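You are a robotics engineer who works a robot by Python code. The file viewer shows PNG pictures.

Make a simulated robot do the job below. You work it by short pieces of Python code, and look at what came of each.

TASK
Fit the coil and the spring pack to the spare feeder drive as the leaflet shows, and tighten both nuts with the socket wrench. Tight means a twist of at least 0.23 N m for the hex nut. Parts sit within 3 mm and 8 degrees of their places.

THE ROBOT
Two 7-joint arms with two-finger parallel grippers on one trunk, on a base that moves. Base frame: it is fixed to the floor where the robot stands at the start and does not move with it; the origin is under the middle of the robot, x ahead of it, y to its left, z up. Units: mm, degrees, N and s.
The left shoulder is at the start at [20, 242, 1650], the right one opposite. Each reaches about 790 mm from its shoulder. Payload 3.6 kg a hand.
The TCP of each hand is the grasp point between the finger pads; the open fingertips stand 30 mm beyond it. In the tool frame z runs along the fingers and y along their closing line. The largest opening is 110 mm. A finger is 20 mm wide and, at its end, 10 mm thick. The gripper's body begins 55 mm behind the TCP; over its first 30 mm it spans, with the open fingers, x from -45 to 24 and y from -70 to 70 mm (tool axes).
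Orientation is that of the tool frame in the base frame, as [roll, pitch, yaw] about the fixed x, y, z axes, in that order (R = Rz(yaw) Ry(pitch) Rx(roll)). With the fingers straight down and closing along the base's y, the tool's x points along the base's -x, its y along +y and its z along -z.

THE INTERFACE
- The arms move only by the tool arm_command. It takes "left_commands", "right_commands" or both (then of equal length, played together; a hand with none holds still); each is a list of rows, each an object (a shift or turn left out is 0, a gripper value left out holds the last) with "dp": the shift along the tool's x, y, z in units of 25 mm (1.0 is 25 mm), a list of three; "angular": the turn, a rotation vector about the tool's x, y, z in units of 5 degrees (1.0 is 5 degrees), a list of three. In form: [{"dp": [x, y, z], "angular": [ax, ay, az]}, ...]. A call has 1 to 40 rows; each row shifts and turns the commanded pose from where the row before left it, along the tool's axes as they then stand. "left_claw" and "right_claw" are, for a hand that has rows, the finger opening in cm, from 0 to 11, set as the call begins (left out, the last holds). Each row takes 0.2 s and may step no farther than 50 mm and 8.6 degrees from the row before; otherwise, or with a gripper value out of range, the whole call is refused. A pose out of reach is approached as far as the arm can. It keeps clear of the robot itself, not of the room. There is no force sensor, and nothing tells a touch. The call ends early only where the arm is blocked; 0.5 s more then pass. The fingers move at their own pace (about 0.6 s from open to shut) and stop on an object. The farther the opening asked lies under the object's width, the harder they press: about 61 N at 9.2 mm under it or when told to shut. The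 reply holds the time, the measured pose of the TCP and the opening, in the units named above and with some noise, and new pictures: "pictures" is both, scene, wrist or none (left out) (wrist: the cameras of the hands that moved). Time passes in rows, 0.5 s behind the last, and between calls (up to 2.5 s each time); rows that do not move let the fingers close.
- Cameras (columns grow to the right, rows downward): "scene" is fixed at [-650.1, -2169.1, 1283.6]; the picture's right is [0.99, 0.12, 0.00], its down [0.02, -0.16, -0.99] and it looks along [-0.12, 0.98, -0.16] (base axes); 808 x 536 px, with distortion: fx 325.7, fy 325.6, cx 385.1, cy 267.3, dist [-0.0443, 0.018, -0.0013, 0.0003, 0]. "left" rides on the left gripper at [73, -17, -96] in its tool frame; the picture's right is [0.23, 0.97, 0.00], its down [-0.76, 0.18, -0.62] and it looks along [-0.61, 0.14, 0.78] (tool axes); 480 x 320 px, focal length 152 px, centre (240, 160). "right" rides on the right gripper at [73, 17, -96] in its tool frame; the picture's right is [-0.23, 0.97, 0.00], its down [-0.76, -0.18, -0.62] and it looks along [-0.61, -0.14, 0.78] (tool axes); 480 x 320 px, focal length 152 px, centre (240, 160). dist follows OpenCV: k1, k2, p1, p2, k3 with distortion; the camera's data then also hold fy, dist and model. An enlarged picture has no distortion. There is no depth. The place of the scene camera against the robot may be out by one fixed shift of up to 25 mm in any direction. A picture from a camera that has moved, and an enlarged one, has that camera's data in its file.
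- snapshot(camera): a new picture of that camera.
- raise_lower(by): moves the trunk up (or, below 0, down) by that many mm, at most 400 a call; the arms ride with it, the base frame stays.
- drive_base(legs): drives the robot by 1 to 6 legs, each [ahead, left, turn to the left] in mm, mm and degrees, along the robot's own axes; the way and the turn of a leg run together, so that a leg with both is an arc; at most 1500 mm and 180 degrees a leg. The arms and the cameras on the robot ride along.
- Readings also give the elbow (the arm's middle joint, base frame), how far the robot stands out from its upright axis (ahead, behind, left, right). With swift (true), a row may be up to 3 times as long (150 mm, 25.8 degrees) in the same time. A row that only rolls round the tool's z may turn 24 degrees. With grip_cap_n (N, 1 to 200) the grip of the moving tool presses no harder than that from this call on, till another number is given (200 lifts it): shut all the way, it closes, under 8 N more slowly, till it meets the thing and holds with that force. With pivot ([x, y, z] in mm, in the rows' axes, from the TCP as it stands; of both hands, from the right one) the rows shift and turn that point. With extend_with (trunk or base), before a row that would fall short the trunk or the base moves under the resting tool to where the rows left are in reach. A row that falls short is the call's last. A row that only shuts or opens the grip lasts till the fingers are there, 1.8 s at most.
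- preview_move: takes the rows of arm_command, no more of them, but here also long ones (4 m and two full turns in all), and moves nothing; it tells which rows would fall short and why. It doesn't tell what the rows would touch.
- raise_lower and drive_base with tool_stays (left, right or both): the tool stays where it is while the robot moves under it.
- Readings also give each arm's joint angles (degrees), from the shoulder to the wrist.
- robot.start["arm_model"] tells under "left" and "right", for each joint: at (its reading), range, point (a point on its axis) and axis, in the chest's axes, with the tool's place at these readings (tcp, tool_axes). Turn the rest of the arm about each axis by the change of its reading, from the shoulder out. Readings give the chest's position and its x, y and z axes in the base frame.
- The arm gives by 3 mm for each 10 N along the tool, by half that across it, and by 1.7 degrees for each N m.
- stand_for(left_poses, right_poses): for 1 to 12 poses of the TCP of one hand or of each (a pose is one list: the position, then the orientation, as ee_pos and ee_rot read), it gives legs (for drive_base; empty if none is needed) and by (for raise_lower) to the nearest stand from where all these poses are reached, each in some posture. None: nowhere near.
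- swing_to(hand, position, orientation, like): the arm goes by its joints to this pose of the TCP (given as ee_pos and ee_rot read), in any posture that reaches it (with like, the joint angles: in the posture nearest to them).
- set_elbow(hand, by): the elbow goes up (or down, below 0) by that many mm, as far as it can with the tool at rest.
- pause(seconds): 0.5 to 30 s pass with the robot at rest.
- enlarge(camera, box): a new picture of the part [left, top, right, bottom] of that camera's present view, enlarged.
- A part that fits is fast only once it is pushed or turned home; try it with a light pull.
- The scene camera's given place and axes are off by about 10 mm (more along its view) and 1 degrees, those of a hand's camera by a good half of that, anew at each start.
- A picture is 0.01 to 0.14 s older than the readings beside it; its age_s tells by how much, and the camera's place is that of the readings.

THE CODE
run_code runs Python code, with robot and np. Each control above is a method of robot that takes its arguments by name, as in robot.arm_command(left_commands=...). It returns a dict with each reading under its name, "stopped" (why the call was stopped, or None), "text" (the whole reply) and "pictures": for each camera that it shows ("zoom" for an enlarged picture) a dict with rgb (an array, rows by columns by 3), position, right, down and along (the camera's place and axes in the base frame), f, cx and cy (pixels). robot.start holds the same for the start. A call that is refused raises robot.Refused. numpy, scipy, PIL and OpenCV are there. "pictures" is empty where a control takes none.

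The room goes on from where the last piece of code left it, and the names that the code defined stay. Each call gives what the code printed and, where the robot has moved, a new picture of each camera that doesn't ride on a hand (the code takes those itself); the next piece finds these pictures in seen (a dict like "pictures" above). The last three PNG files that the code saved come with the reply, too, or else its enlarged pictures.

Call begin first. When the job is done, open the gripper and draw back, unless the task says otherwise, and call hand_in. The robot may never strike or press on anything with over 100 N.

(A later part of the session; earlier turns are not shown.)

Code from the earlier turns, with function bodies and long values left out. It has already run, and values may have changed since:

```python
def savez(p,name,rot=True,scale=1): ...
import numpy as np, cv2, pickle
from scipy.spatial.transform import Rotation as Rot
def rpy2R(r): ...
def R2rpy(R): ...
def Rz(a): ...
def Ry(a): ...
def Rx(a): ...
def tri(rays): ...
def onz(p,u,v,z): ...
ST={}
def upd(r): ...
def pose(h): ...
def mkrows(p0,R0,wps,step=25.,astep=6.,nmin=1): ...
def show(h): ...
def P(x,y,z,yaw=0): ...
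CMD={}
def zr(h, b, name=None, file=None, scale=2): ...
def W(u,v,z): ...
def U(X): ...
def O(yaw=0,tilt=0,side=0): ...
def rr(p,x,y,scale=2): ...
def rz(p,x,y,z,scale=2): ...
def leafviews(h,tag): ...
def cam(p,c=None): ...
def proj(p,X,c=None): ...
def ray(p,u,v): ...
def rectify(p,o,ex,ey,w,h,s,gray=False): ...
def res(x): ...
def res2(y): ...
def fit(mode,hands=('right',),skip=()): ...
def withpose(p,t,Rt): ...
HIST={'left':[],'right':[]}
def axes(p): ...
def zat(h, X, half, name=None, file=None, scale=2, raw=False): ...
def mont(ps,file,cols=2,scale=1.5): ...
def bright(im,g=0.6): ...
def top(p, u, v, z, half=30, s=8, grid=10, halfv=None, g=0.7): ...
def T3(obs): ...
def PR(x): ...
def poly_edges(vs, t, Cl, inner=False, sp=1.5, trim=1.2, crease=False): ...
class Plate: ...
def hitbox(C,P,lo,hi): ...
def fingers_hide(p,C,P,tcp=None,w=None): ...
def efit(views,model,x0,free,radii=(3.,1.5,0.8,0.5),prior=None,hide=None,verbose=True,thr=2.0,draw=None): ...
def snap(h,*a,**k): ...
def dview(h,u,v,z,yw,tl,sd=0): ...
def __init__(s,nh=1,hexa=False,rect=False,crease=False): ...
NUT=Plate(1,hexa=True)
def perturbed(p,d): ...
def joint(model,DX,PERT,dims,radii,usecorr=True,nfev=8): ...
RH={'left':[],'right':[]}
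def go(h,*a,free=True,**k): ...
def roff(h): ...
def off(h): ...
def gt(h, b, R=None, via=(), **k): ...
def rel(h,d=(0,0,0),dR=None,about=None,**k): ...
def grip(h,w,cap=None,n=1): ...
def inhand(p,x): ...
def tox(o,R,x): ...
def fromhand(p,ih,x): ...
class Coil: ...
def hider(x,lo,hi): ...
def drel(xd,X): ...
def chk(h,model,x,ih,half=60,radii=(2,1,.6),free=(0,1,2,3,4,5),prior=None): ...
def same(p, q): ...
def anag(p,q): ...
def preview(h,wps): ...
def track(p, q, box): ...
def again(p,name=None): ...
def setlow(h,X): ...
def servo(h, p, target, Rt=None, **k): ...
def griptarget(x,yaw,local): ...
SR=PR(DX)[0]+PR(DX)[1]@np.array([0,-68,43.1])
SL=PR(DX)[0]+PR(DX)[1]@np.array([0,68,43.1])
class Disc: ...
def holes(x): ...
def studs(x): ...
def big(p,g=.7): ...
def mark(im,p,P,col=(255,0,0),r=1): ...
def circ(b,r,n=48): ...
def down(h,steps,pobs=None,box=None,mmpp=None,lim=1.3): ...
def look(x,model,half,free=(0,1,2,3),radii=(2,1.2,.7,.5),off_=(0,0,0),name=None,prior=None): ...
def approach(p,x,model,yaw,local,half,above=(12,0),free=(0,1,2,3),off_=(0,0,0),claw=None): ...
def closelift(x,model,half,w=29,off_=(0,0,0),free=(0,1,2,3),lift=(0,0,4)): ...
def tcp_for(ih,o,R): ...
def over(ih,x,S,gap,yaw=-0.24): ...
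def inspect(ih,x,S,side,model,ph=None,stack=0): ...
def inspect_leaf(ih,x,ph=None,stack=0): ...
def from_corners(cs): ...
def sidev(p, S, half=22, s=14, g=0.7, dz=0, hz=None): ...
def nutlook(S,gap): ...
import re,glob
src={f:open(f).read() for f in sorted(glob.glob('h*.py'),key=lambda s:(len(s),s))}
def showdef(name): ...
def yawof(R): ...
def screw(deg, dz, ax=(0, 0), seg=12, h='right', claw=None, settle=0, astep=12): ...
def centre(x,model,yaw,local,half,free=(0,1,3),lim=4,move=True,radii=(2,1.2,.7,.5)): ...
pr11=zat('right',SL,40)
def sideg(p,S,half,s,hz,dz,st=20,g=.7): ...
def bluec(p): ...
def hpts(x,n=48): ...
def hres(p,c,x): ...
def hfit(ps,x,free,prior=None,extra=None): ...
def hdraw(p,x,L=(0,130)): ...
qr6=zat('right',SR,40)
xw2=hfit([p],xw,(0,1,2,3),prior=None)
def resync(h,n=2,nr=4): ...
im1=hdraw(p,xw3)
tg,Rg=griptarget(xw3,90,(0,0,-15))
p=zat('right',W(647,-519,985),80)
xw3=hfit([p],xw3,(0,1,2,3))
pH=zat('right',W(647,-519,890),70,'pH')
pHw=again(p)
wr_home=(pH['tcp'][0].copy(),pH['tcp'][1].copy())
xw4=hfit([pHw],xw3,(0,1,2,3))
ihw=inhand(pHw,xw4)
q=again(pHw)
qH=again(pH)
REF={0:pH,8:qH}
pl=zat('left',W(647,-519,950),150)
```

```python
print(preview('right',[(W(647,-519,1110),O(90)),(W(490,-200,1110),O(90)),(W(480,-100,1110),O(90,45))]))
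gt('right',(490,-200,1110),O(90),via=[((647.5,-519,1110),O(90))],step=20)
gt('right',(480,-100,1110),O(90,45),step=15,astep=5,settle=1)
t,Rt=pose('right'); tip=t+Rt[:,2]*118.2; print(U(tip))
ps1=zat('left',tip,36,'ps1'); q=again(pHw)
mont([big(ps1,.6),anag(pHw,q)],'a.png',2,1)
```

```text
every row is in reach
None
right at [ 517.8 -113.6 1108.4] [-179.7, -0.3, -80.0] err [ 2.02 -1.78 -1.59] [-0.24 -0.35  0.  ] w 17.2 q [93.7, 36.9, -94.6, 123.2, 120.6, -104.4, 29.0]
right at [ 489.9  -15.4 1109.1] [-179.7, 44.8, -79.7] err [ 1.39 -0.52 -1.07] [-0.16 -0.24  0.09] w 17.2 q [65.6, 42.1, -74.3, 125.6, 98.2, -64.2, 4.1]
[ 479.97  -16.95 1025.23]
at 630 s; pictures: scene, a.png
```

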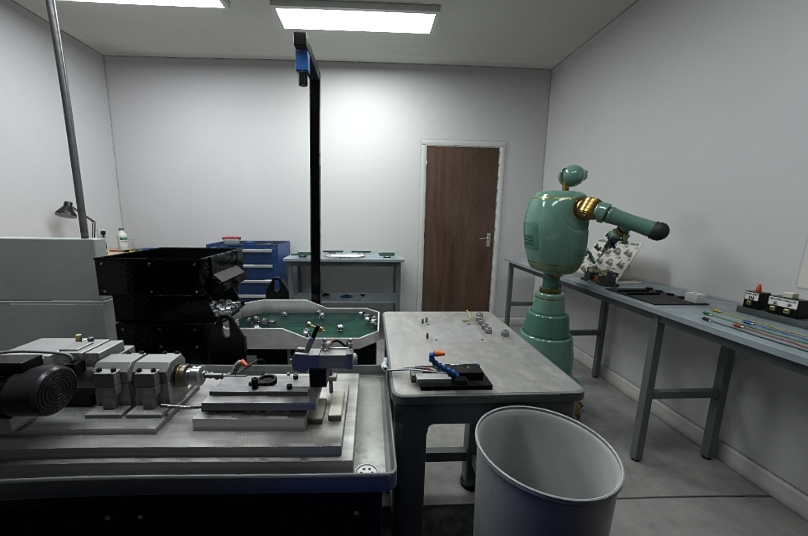

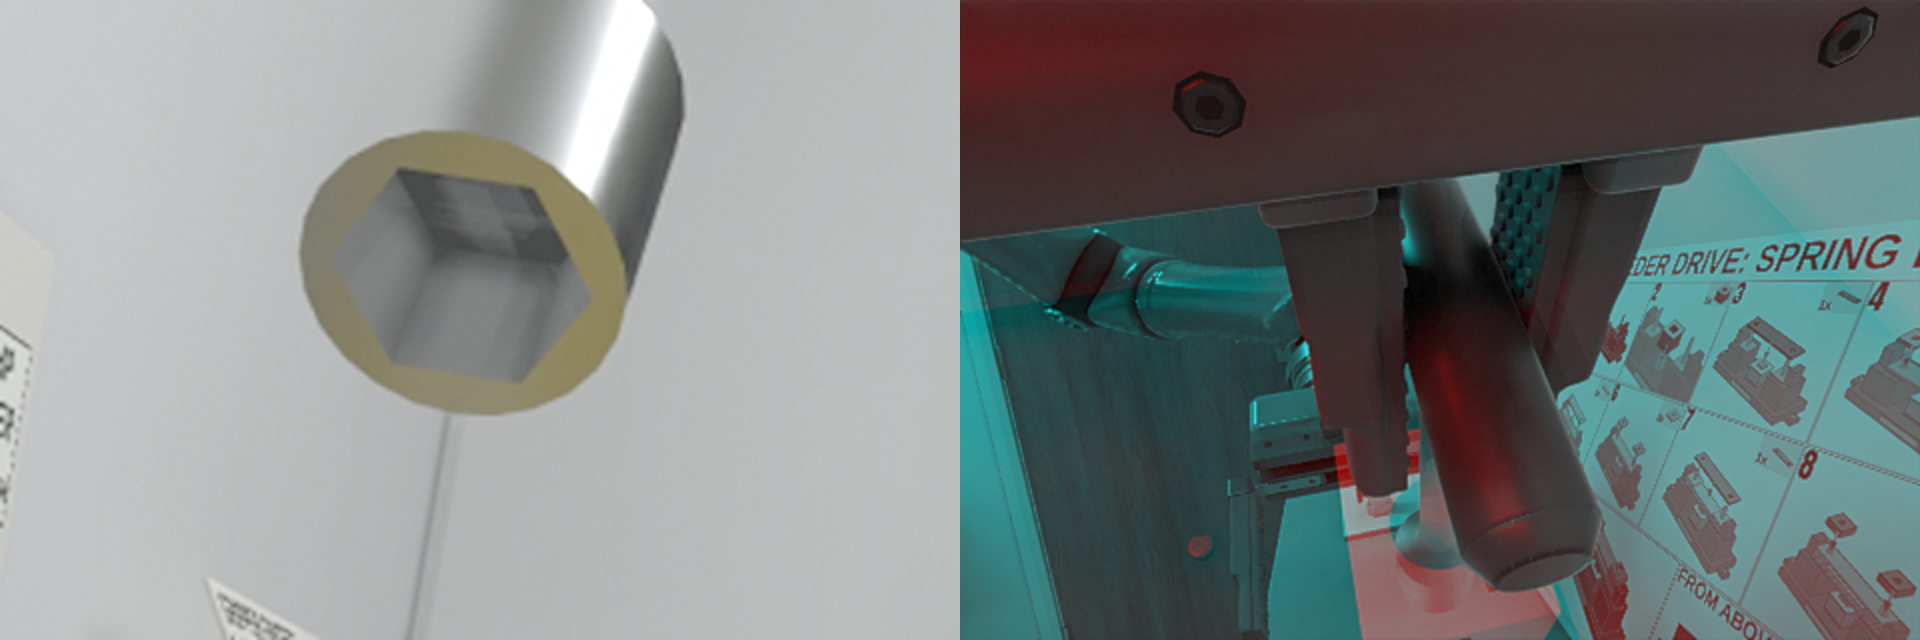

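```python
t,Rt=pose('right'); t=0.5*t+0.5*(CMD['right'][0]+off('right'))
cs=[(399,167),(534,187),(594,297),(522,384),(390,362),(332,259)]
for L in (116,118.2,120):
    P=[]
    for c in cs:
        o,d=rr(ps1,*c); ol=Rt.T@(o-t); dl=Rt.T@d; P.append(ol+dl*(L-ol[2])/dl[2])
    P=np.array(P); c0=P.mean(0); Q=P-c0
    print(L,c0.round(2),np.hypot(Q[:,0],Q[:,1]).round(2),np.degrees(np.arctan2(Q[:,1],Q[:,0])).round(1))
for c in [(300,255),(627,295),(445,130),(480,415)]:
    o,d=rr(ps1,*c); ol=Rt.T@(o-t); dl=Rt.T@d; X=ol+dl*(120-ol[2])/dl[2]; print(np.linalg.norm(X-c0).round(2),end=' ')
```

```text
116 [  0.13  -1.85 116.  ] [10.14 10.11 10.12 10.22 10.16  9.98] [-150.   150.2   90.4   30.3  -31.   -89.4]
118.2 [ -1.42  -1.46 118.2 ] [10.03 10.   10.01 10.11 10.05  9.88] [-150.   150.2   90.4   30.3  -31.   -89.4]
120 [ -2.69  -1.14 120.  ] [ 9.94  9.91  9.92 10.02  9.96  9.79] [-150.   150.2   90.4   30.3  -31.   -89.4]
12.23 12.34 12.31 12.29
at 630 s; pictures: none, as the robot has not moved
```

```python
gt('right',(489.9,-96.5,1110),O(60),step=15,astep=5,quiet=True)
gt('right',(489.9,-96.5,1086),O(60),step=8,settle=1)
resync('right')
SV={}
for yw in (60,150,240):
    gt('right',(489.9,-96.5,1086),O(yw),astep=6,settle=1)
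    SV[yw]=(zat('left',SR+[0,0,12],40),zat('right',SR+[0,0,3],34))
mont([sidev(SV[y][0],SR,22,14,dz=10) for y in SV],'a.png',3,1)
mont([big(SV[y][1],.6) for y in (150,240)],'b.png',2,1)
```

```text
right at [ 499.2   -8.4 1085.5] [-179.8, 0.0, -110.0] err [ 1.52  1.22 -0.78] [-0.16 -0.31  0.03] w 17.2 q [94.4, 16.4, -99.4, 110.5, 117.6, -97.3, 63.8]
right at [ 499.5  -10.7 1086.8] [-179.8, 0.0, -110.0] err [ 0.29 -0.74  0.8 ] [-0.07 -0.19  0.  ] w 17.2 q [94.4, 16.6, -99.4, 110.6, 117.6, -97.3, 63.7]
right at [ 499.    -9.8 1084.2] [179.9, 0.0, -19.9] err [-0.12 -0.08 -1.53] [-0.09  0.03  0.1 ] w 17.2 q [82.3, 17.2, -87.1, 110.6, 118.1, -114.4, -19.6]
right at [ 498.9   -9.5 1084.6] [-180.0, 0.1, 70.1] err [-0.22  0.22 -1.13] [-0.09  0.03  0.1 ] w 17.2 q [70.3, 15.4, -74.9, 110.5, 121.1, -133.3, -101.3]
at 641 s; pictures: scene, a.png, b.png
```

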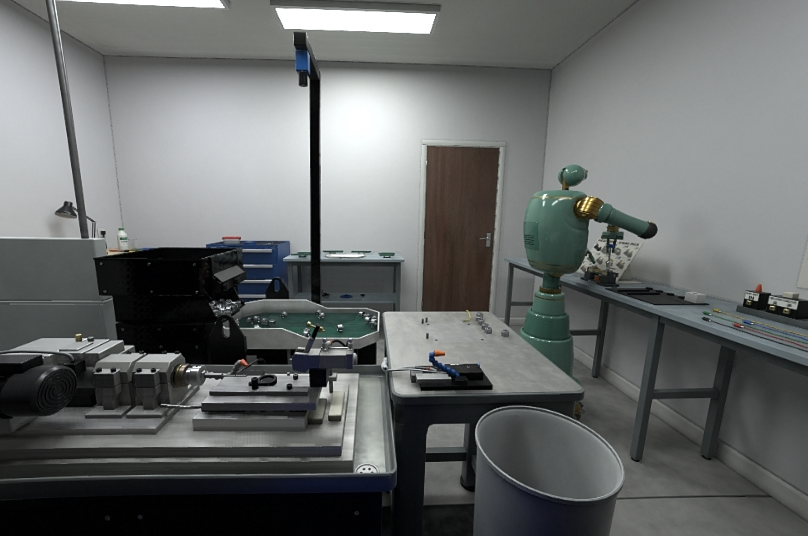

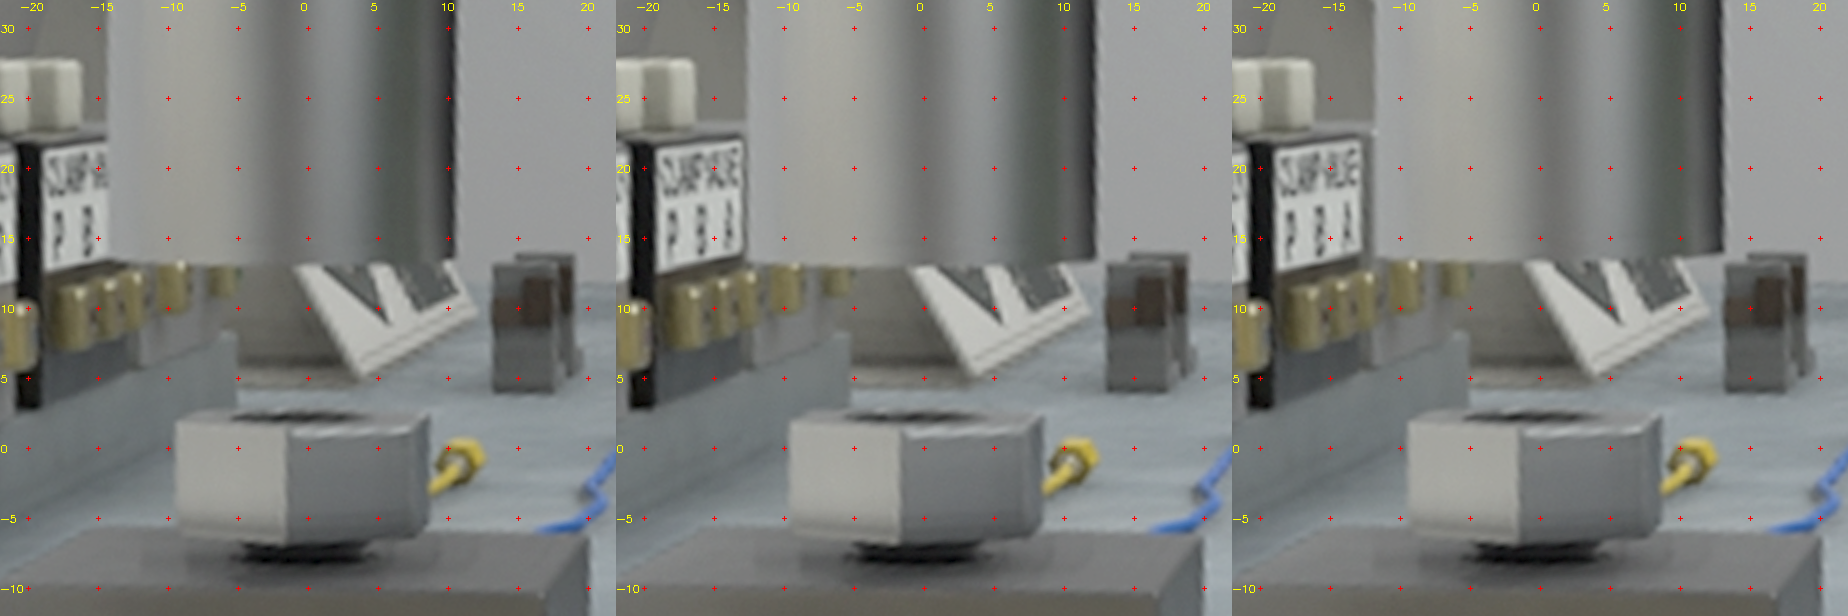

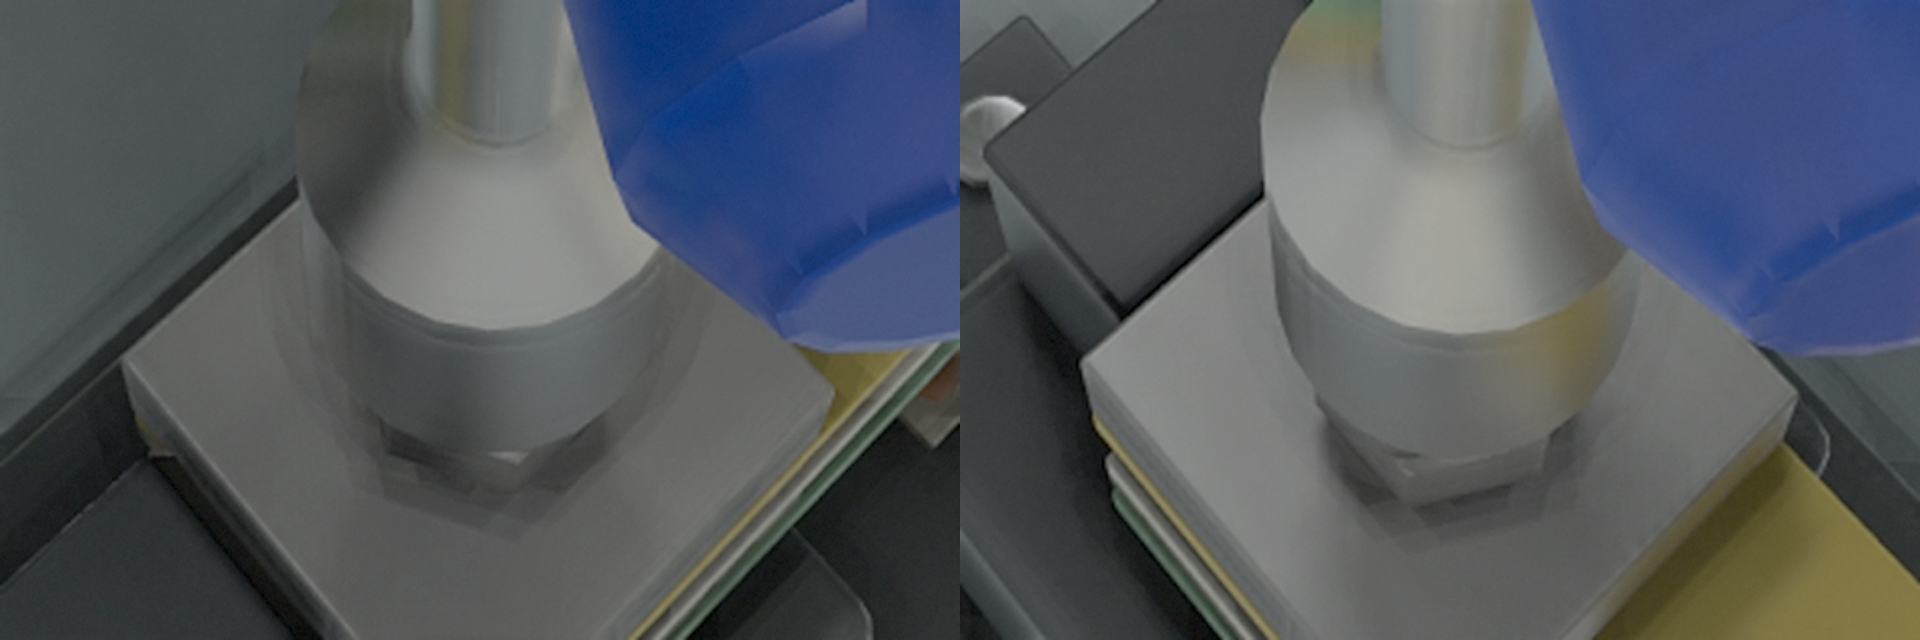

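```python
for f,s in src.items():
    for m in re.finditer(r'^class (Plate|Disc\w*|Hex\w*).*?(?=^\S|\Z)',s,flags=re.S|re.M): print('#',f,m.group(0))
for k in ('PL','PS','PM','LF','NUT','DISC'):
    o=globals()[k]; print(k,type(o).__name__,{a:(b if np.size(b)<6 else np.shape(b)) for a,b in vars(o).items() if not isinstance(b,list)})
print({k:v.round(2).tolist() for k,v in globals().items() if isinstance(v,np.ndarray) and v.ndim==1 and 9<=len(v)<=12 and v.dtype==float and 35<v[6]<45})
```

```text
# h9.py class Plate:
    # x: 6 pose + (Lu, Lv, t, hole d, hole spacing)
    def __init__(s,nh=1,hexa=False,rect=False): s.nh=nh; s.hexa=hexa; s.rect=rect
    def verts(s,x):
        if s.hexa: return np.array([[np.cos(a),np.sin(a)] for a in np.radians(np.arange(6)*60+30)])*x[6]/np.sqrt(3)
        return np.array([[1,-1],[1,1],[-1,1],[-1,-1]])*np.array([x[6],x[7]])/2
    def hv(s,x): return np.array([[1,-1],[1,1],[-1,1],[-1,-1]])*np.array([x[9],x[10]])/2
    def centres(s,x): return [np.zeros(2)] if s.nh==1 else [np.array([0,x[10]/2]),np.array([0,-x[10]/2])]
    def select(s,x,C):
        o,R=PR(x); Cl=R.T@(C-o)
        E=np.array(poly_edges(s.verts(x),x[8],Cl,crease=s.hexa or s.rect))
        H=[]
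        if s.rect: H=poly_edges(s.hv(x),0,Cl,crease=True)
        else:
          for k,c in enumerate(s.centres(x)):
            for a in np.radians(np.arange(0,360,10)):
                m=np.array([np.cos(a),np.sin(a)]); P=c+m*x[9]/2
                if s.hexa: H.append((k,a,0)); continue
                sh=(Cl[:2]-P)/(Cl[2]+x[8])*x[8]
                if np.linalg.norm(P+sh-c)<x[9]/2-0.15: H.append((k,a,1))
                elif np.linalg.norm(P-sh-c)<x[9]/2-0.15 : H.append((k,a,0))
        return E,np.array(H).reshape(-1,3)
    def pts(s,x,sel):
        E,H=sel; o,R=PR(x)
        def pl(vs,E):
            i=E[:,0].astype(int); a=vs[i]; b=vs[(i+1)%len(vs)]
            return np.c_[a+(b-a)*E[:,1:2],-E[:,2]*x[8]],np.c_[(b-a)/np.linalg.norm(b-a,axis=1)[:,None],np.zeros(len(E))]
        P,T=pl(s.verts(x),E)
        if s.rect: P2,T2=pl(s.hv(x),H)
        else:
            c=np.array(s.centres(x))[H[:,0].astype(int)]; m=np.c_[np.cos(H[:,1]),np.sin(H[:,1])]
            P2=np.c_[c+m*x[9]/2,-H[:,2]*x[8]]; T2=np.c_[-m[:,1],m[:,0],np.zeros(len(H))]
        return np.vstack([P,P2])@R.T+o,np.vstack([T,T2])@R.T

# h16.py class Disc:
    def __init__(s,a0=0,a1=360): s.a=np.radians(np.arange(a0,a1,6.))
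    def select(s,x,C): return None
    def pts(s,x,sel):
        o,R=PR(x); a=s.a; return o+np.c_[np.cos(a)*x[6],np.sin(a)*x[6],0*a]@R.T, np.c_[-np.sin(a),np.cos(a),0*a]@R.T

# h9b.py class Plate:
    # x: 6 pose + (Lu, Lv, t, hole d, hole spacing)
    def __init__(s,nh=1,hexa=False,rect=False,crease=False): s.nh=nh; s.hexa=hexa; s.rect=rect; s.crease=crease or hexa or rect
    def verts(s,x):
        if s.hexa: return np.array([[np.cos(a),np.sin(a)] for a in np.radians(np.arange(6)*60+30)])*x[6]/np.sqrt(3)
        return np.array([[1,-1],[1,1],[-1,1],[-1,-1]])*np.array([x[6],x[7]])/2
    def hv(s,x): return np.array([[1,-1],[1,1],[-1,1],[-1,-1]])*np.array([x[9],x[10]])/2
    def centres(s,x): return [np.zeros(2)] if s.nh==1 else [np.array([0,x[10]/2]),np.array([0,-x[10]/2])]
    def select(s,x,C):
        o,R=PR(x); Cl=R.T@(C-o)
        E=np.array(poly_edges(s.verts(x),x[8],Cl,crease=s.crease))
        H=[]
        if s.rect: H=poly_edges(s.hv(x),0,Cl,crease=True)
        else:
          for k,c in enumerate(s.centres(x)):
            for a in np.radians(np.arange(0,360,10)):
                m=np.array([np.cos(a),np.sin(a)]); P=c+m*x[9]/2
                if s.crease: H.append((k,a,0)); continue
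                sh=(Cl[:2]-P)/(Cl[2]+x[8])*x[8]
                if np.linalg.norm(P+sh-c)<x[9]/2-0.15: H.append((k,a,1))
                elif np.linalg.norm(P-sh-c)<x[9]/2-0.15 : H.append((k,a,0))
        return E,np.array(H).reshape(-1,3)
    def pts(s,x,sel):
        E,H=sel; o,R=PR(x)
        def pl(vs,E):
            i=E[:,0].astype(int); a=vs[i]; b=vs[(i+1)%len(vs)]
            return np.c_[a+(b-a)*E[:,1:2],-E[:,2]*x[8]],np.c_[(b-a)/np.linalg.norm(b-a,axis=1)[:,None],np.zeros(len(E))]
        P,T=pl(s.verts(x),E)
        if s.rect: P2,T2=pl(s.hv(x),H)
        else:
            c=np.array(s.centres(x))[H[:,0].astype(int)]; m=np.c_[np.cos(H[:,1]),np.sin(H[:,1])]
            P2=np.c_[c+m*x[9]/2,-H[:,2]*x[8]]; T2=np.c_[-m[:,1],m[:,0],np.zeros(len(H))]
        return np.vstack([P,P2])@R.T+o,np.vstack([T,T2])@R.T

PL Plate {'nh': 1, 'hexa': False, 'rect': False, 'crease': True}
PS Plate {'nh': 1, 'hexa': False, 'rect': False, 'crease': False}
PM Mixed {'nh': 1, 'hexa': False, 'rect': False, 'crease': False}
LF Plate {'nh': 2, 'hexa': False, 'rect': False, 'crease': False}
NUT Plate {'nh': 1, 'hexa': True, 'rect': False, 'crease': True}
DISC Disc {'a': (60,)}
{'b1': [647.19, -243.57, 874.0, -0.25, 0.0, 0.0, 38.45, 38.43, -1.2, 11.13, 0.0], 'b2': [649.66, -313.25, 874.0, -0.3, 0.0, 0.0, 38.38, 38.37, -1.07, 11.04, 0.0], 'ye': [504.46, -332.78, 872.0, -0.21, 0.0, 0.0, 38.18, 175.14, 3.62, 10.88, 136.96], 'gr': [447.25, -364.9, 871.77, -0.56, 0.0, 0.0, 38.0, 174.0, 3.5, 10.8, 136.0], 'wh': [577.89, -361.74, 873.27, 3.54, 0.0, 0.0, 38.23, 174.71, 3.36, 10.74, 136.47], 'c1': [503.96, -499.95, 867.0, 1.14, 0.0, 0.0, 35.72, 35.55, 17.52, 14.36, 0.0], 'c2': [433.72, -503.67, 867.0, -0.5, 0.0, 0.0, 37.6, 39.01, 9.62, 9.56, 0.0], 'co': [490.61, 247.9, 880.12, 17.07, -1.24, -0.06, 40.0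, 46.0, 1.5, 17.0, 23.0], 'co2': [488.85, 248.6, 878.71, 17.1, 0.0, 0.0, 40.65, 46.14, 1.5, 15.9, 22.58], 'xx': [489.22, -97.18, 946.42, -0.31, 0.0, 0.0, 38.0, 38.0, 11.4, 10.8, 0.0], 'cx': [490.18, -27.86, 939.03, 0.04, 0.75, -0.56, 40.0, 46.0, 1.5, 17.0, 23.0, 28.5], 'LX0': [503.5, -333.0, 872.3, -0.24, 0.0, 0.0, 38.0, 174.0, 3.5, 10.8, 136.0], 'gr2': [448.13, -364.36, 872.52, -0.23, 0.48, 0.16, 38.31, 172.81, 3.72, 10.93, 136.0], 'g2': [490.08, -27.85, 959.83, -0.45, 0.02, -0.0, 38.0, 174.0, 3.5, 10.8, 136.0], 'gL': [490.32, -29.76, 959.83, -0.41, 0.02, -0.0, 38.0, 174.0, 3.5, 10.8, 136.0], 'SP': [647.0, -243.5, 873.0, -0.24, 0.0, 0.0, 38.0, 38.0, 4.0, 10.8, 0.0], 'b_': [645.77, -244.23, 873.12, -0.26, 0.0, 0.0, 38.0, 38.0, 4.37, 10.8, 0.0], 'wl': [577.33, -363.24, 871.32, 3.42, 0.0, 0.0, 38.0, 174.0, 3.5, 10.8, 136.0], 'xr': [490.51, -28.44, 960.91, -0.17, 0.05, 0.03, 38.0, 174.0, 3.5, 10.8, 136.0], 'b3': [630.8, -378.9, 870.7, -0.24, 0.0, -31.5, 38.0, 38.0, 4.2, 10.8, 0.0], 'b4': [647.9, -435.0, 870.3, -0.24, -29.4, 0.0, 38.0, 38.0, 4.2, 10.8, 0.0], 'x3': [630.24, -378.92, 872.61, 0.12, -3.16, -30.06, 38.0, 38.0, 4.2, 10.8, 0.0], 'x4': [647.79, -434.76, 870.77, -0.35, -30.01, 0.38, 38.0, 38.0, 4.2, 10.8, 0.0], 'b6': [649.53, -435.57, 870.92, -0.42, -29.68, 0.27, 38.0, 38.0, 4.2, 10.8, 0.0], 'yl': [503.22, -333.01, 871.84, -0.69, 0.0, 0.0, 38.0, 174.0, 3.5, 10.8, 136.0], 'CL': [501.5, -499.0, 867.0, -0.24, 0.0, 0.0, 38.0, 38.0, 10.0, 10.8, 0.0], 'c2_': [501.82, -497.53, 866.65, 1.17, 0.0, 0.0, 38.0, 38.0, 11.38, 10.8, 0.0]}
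at 641 s; pictures: none, as the robot has not moved
```

```python
open('h24.py','w').write('''
class TopRect:
    def __init__(s,n=30): s.n=n
    def select(s,x,C): return None
    def pts(s,x,sel):
        o,R=PR(x); v=np.array([[1,-1],[1,1],[-1,1],[-1,-1]])*np.array([x[6],x[7]])/2; P=[];T=[]
        for i in range(4):
            a,b=v[i],v[(i+1)%4]
            for t in np.linspace(.06,.94,s.n): P.append([*(a+(b-a)*t),0]); T.append([*((b-a)/np.linalg.norm(b-a)),0])
        return np.array(P)@R.T+o,np.array(T)@R.T
TR=TopRect()
TIP=np.array([-1.24,-0.62,118.2])
def whide(p,C,P):
    t,Rt=p['tcp']; Cl=Rt.T@(C-t); Pl=(P-t)@Rt; h=hitbox(Cl,Pl,[-48,-11,-26],[47,11,-4])
    for z in np.arange(88,119,3.):
        q=Cl+(Pl-Cl)*((z-Cl[2])/(Pl[:,2]-Cl[2]))[:,None]; h|=np.hypot(q[:,0]-TIP[0],q[:,1]-TIP[1])<13.6
    for z in np.arange(0,88,6.):
        q=Cl+(Pl-Cl)*((z-Cl[2])/(Pl[:,2]-Cl[2]))[:,None]; h|=np.hypot(q[:,0]-TIP[0],q[:,1]-TIP[1])<6.5
    return h
class Rim:
    def __init__(s,yaw): s.a=np.radians(yaw+180+np.arange(-70,85,3.))
    def select(s,x,C): return None
    def pts(s,x,sel):
        o,R=PR(x); a=s.a; return o+np.c_[np.cos(a)*x[6],np.sin(a)*x[6],0*a]@R.T, np.c_[-np.sin(a),np.cos(a),0*a]@R.T
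''')
exec(open('h24.py').read())
d=[]; OFFN={}
for nm,p,S in (('R',qr6,SR),('L',pr11,SL)):
    s=U(S); c=efit([p],TR,[s[0],s[1],945.3,0,0,0,38,38],(0,1,2,3),radii=(2,1,.6,.4),draw=d)
    n=efit([p],NUT,[s[0],s[1],c[2]+9.5,0,0,0,17.0,17.0,8,10.55,0],(0,1,3),radii=(1.5,1,.6,.4),draw=d)
    OFFN[nm]=(n[:2]-c[:2],c[3],n[3]); print(nm,OFFN[nm])
mont(d,'a.png',2,1)
```

```text
[490.64 -97.09 943.3   -0.07   0.     0.  ] n [86] med 0.03
[490.63 -96.76 952.8    0.28   0.     0.  ] n [72] med 0.08
R (array([-0.01,  0.34]), np.float64(-0.06945064670684663), np.float64(0.2830101786645868))
[490.79  39.47 943.19  -0.13   0.     0.  ] n [92] med 0.04
[490.66  39.68 952.69  -0.54   0.     0.  ] n [72] med 0.07
L (array([-0.12,  0.21]), np.float64(-0.13348736199945607), np.float64(-0.5447566358210818))
at 641 s; pictures: a.png
```

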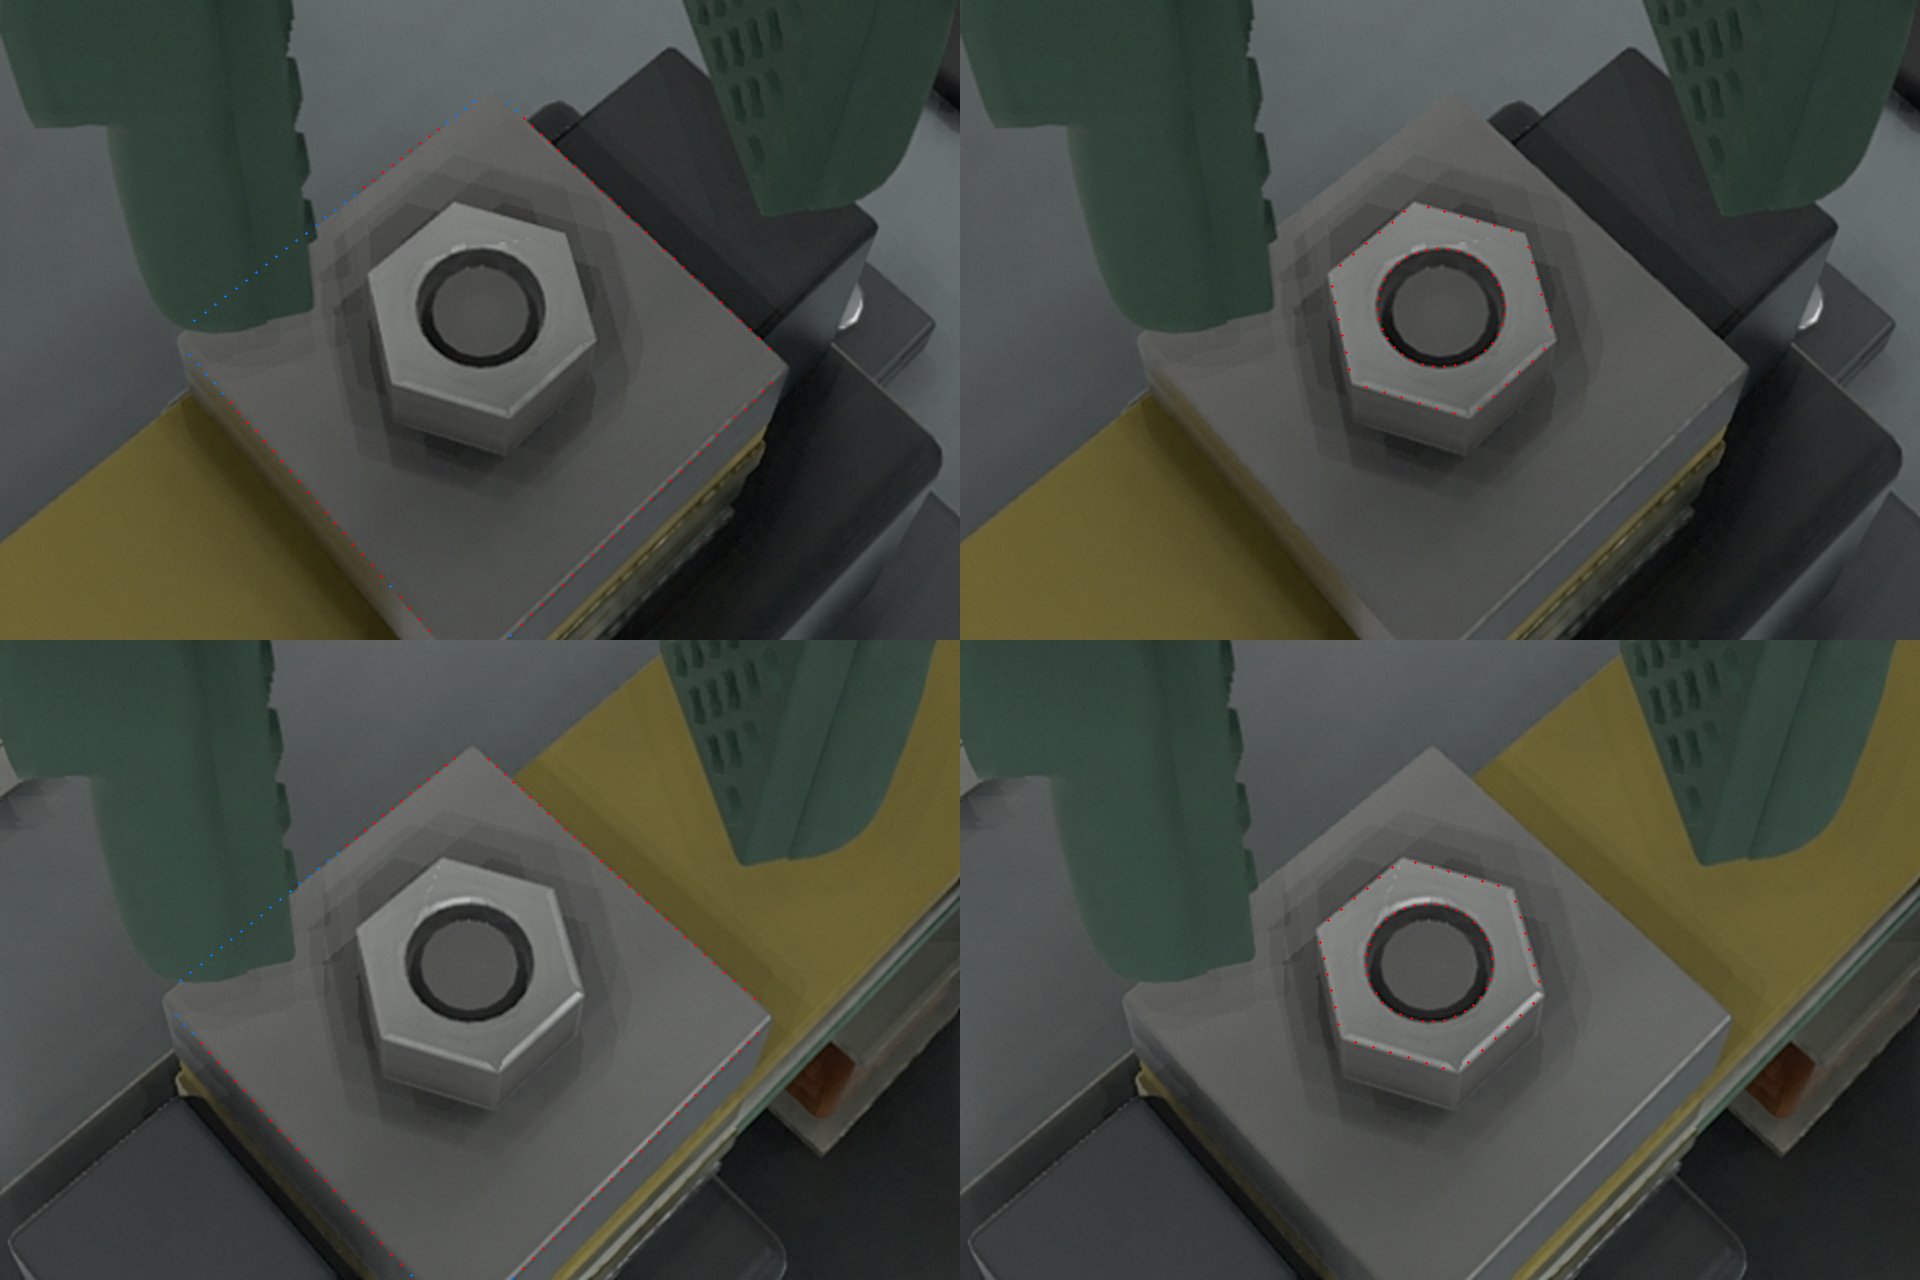

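```python
open('h24.py','a').write('''
def sockerr(p,nm,S,gap,nutgap=1.5,draw=None,ret=False):
    # offset (u,v) socket tip minus nut centre; gap = tip above nut top
    t,Rt=p['tcp']; tp=U(t+Rt@TIP); yw=yawof(Rt); s=U(S)
    r=efit([p],Rim(yw),[tp[0],tp[1],tp[2],0,0,0,12.45],(0,1),radii=(1.2,.7,.4),draw=draw,verbose=False,thr=1.0)
    c=[s[0],s[1],tp[2]-gap-8-nutgap,0,0,0,37.8,37.8]
    c=efit([p],TR,c,(0,1,3),radii=(2.5,1.5,1),hide=whide,verbose=False)
    c=efit([p],TR,c,(0,1,3,6,7),radii=(.7,.5,.4),hide=whide,draw=draw,verbose=False,prior={6:.1,7:.1})
    e=r[:2]-(c[:2]+OFFN[nm][0]); rin=Rt.T@(W(*r[:3])-t)
    print('yaw %.1f rim in hand %s clamp %s size %s  tip-nut %s; by fixed TIP %s'%(yw,rin.round(2),c[:4].round(2),c[6:8].round(2),e.round(2),(tp[:2]-c[:2]-OFFN[nm][0]).round(2)))
    return e
''')
exec(open('h24.py').read())
d=[]; ex=np.array([-0.99,-0.137])
for yw in SV:
    e=sockerr(SV[yw][1],'R',SR,11.4,draw=d); print('   along left-cam lateral',e@ex)
mont([d[1],d[3],d[4],d[5]],'a.png',2,1)
```

```text
yaw 60.0 rim in hand [ -0.55  -0.48 118.2 ] clamp [487.33 -97.6  947.19  -0.06] size [37.8 37.8]  tip-nut [3.78 0.79]; by fixed TIP [4.24 1.32]
   along left-cam lateral -3.8486677896923602
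yaw 150.1 rim in hand [ -0.63  -0.6  118.2 ] clamp [490.47 -96.55 946.23  -0.21] size [37.79 37.8 ]  tip-nut [-0.73  0.53]; by fixed TIP [-1.25  0.84]
   along left-cam lateral 0.6539047409880467
yaw -119.8 rim in hand [ -0.58  -0.52 118.2 ] clamp [492.26 -96.54 946.58   0.06] size [37.8  37.79]  tip-nut [-3.24 -0.65]; by fixed TIP [-3.65 -1.18]
   along left-cam lateral 3.2922529642075826
at 641 s; pictures: a.png
```

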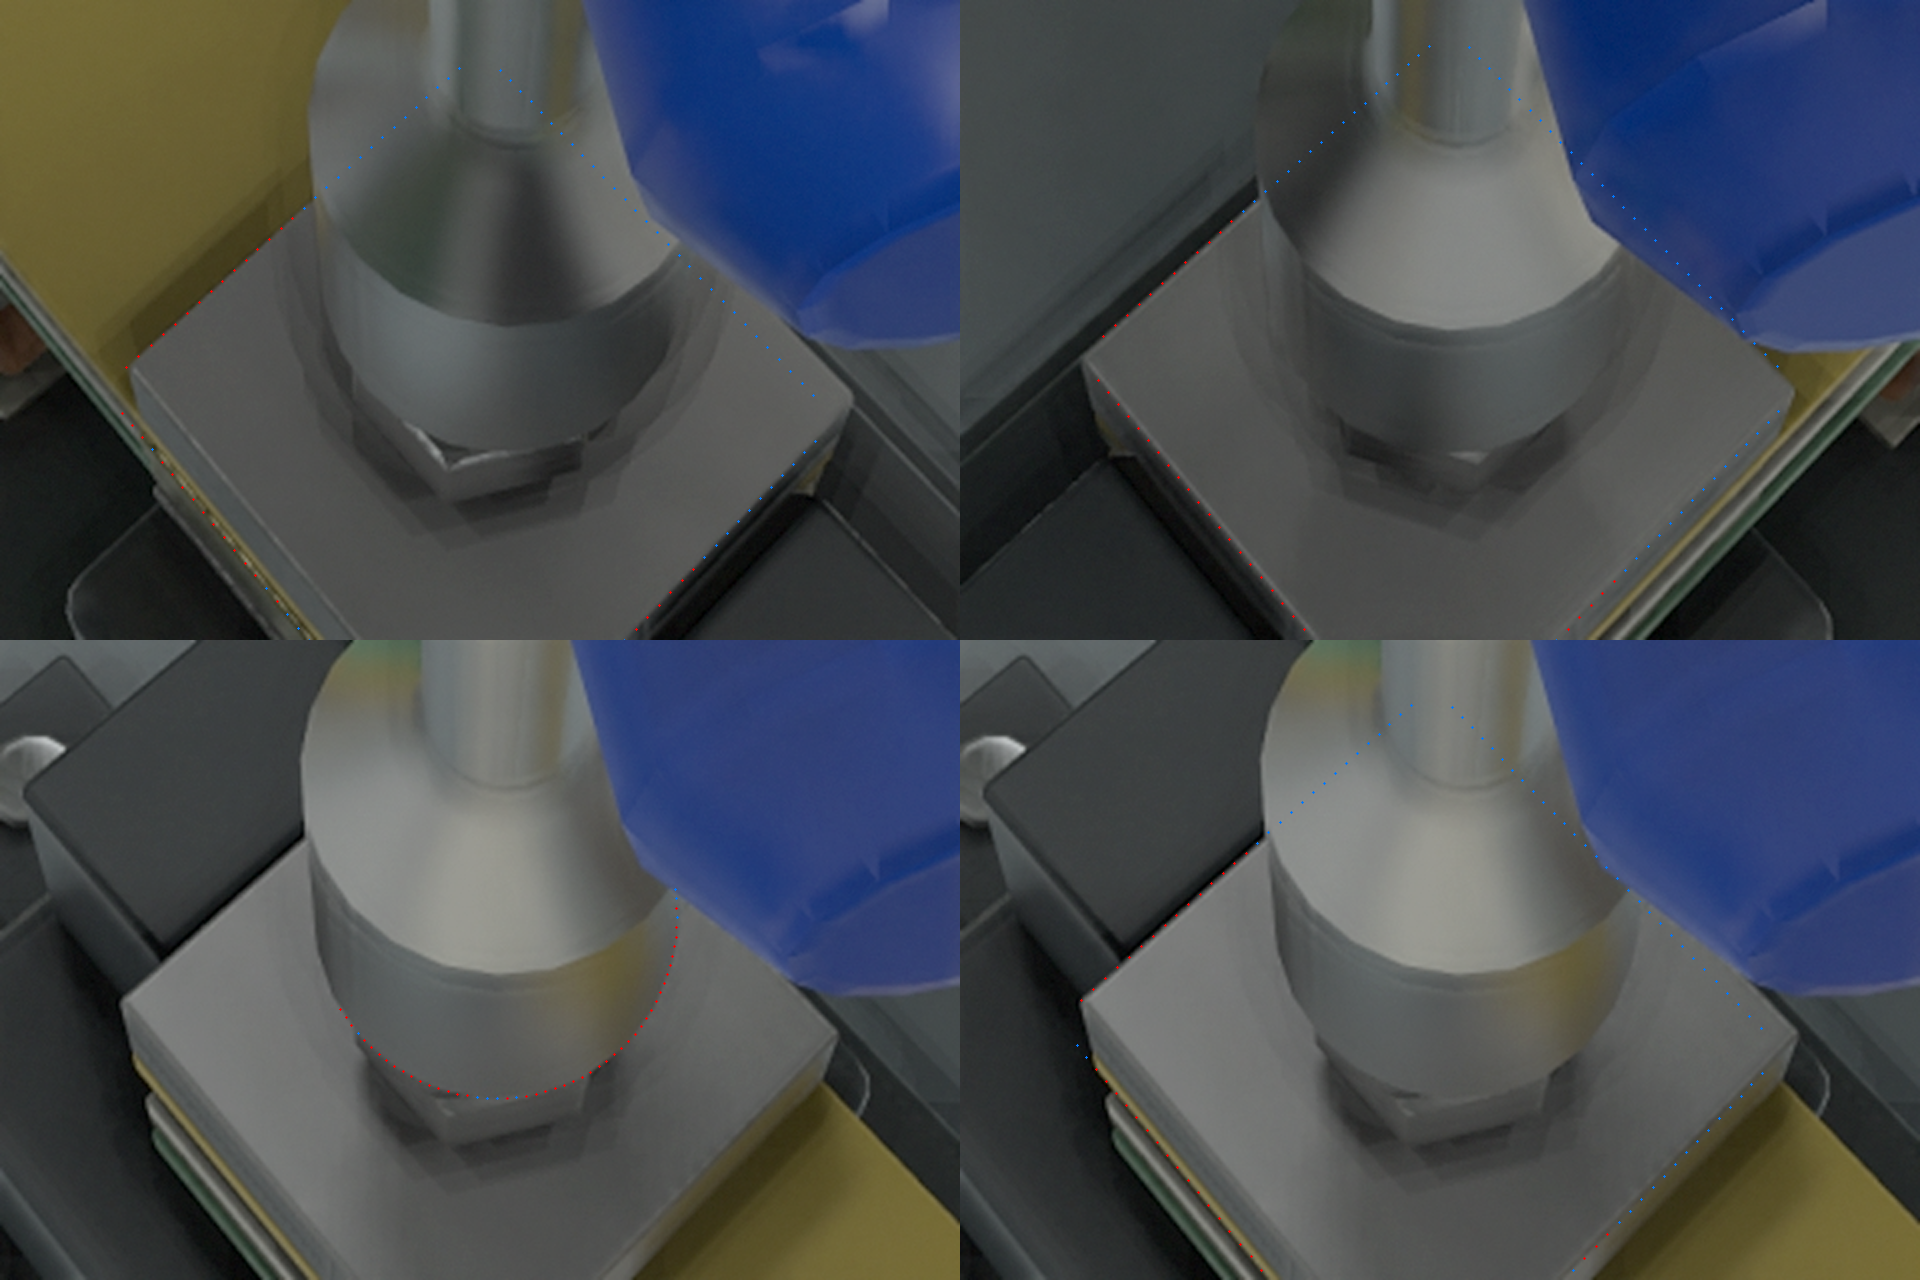

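```python
open('h24.py','a').write('''
TIPR=np.array([-0.59,-0.53,118.2])
def cornerr(p,nm,cs,gap,nutgap=1.5):
    t,Rt=p['tcp']; tp=U(t+Rt@TIPR); z=tp[2]-gap-8-nutgap
    a,b=[U(rz(p,*c,z)) for c in cs]; c=(a+b)/2; e=tp[:2]-c[:2]-OFFN[nm][0]
    print('diag %.2f dir %.1f clamp %s tip-nut %s'%(np.linalg.norm(a-b),np.degrees(np.arctan2(*(b-a)[1::-1]))%90,c.round(2),e.round(2))); return e
def crops(p,cs,r=30,s=5):
    im=big(p,.6); out=[]
    for (x,y) in cs:
        x0,y0=int(round(x))-r,int(round(y))-r
        q=cv2.resize(im[y0:y0+2*r,x0:x0+2*r],None,fx=s,fy=s,interpolation=cv2.INTER_CUBIC)
        cv2.drawMarker(q,(int((x-x0)*s),int((y-y0)*s)),(255,0,0),cv2.MARKER_CROSS,9,1); out.append(q)
    return out
''')
exec(open('h24.py').read())
CS={60:[(133,370),(854,402)],150:[(123,358),(833,393)],240:[(123,363),(837,397)]}
o=[]
for yw in SV:
    e=cornerr(SV[yw][1],'R',CS[yw],11.4); print('   lateral',e@ex); o+=crops(SV[yw][1],CS[yw])
mont(o,'a.png',6,1)
```

```text
diag 52.70 dir 44.7 clamp [489.49 -97.84 947.19] tip-nut [1.67 1.04]
   lateral -1.8003983467042908
diag 52.69 dir 44.6 clamp [490.48 -96.73 946.23] tip-nut [-0.74  0.63]
   lateral 0.6502295782817509
diag 52.75 dir 44.7 clamp [490.41 -96.46 946.58] tip-nut [-1.4  -0.74]
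   lateral 1.48674526260085
at 641 s; pictures: a.png
```

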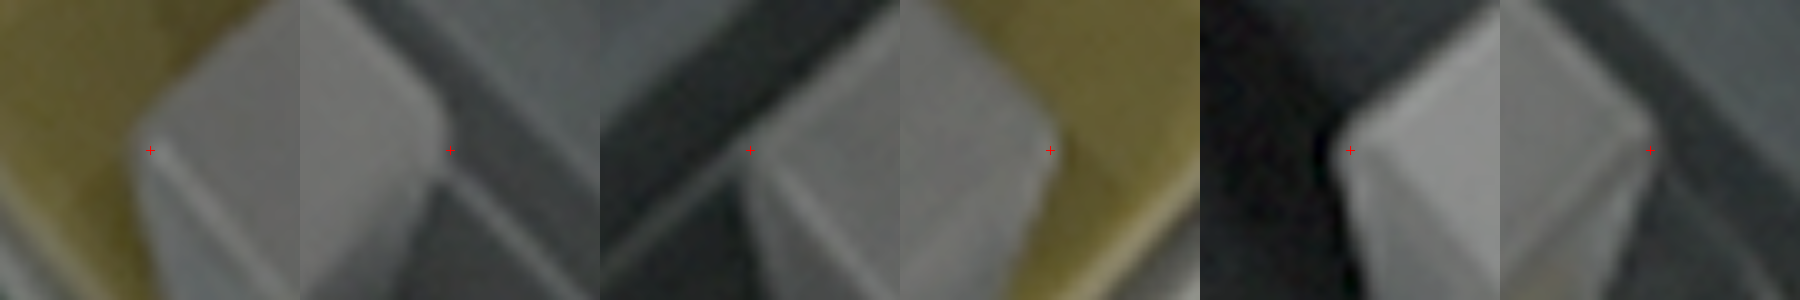

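```python
TIPR=np.array([-0.15,-0.40,118.2])
open('h24.py','a').write('''
TIPR=np.array([-0.15,-0.40,118.2])
def slook(S,dz=0,file='a.png'):
    pl=zat('left',S+[0,0,2],30); pr=zat('right',S+[0,0,-4],34)
    mont([big(pr,.6),sidev(pl,S,20,24,hz=13.3,dz=dz)],file,2,1); return pl,pr
''')
exec(open('h24.py').read())
rel('right',(0.95,0.5,-10.2),step=3,settle=1,quiet=True)
pl,pr=slook(SR); print(U(pose('right')[0]),ST['right_ee_rot'])
```

```text
[ 490.96  -96.72 1074.8 ] [-179.9, 0.1, 70.0]
at 642 s; pictures: scene, a.png
```

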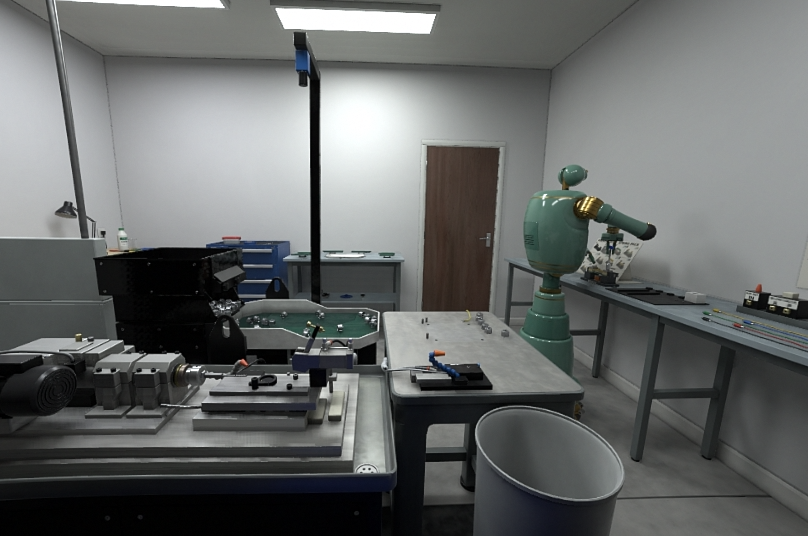

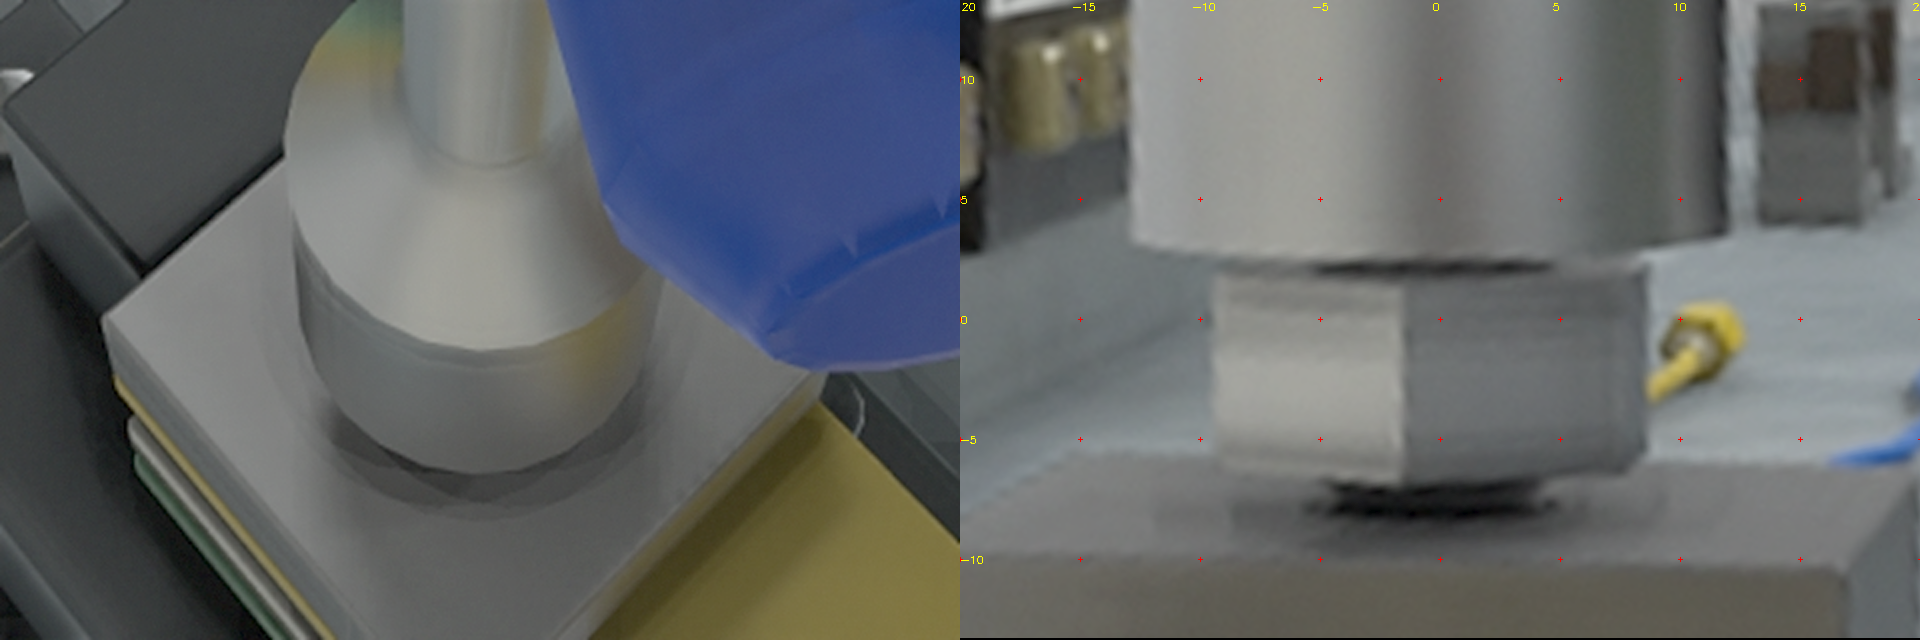

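```python
open('h24.py','a').write('''
def corner1(p,nm,c,gap,nutgap=1.5):
    t,Rt=p['tcp']; tp=U(t+Rt@TIPR); z=tp[2]-gap-8-nutgap
    a=U(rz(p,*c,z)); s=U(SR if nm=='R' else SL); sg=np.sign(a[:2]-s[:2]); ang=np.arctan2(sg[1],sg[0])+np.radians(-0.2)
    cc=a[:2]-26.37*np.array([np.cos(ang),np.sin(ang)]); e=tp[:2]-cc-OFFN[nm][0]
    print('corner',a.round(2),'tip-nut',e.round(2)); return e
''')
exec(open('h24.py').read())
corner1(SV[240][1],'R',(123,363),11.4)
e=corner1(pr,'R',(105,318),1.3); print(e@ex)
mont(crops(pr,[(105,318)]),'b.png',1,1)
```

```text
corner [ 508.97 -115.2   946.58] tip-nut [-1.05 -0.4 ]
corner [ 508.9  -115.72  946.28] tip-nut [0.17 0.23]
-0.20387870718226683
at 642 s; pictures: b.png
```

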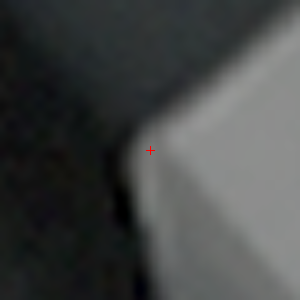

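```python
down('right',[1,1,1,1,1])
pl,pr=slook(SR); print(U(pose('right')[0]),ST['right_ee_rot'])
```

```text
cmd 1.0 read z 1075.5 (lag 1.0) moved 1.45 rot [-179.9, 0.1, 70.0]
cmd 2.0 read z 1073.9 (lag 0.4) moved 2.00 rot [-179.9, 0.1, 70.0]
cmd 3.0 read z 1071.9 (lag -0.6) moved 2.12 rot [-179.8, 0.1, 70.0]
cmd 4.0 read z 1071.5 (lag -0.0) moved 1.57 rot [-179.9, 0.1, 70.0]
cmd 5.0 read z 1071.5 (lag 1.0) moved 0.14 rot [-179.8, 0.1, 70.0]
not following
[ 491.52  -97.03 1071.5 ] [-179.8, 0.1, 70.0]
at 644 s; pictures: scene, a.png
```

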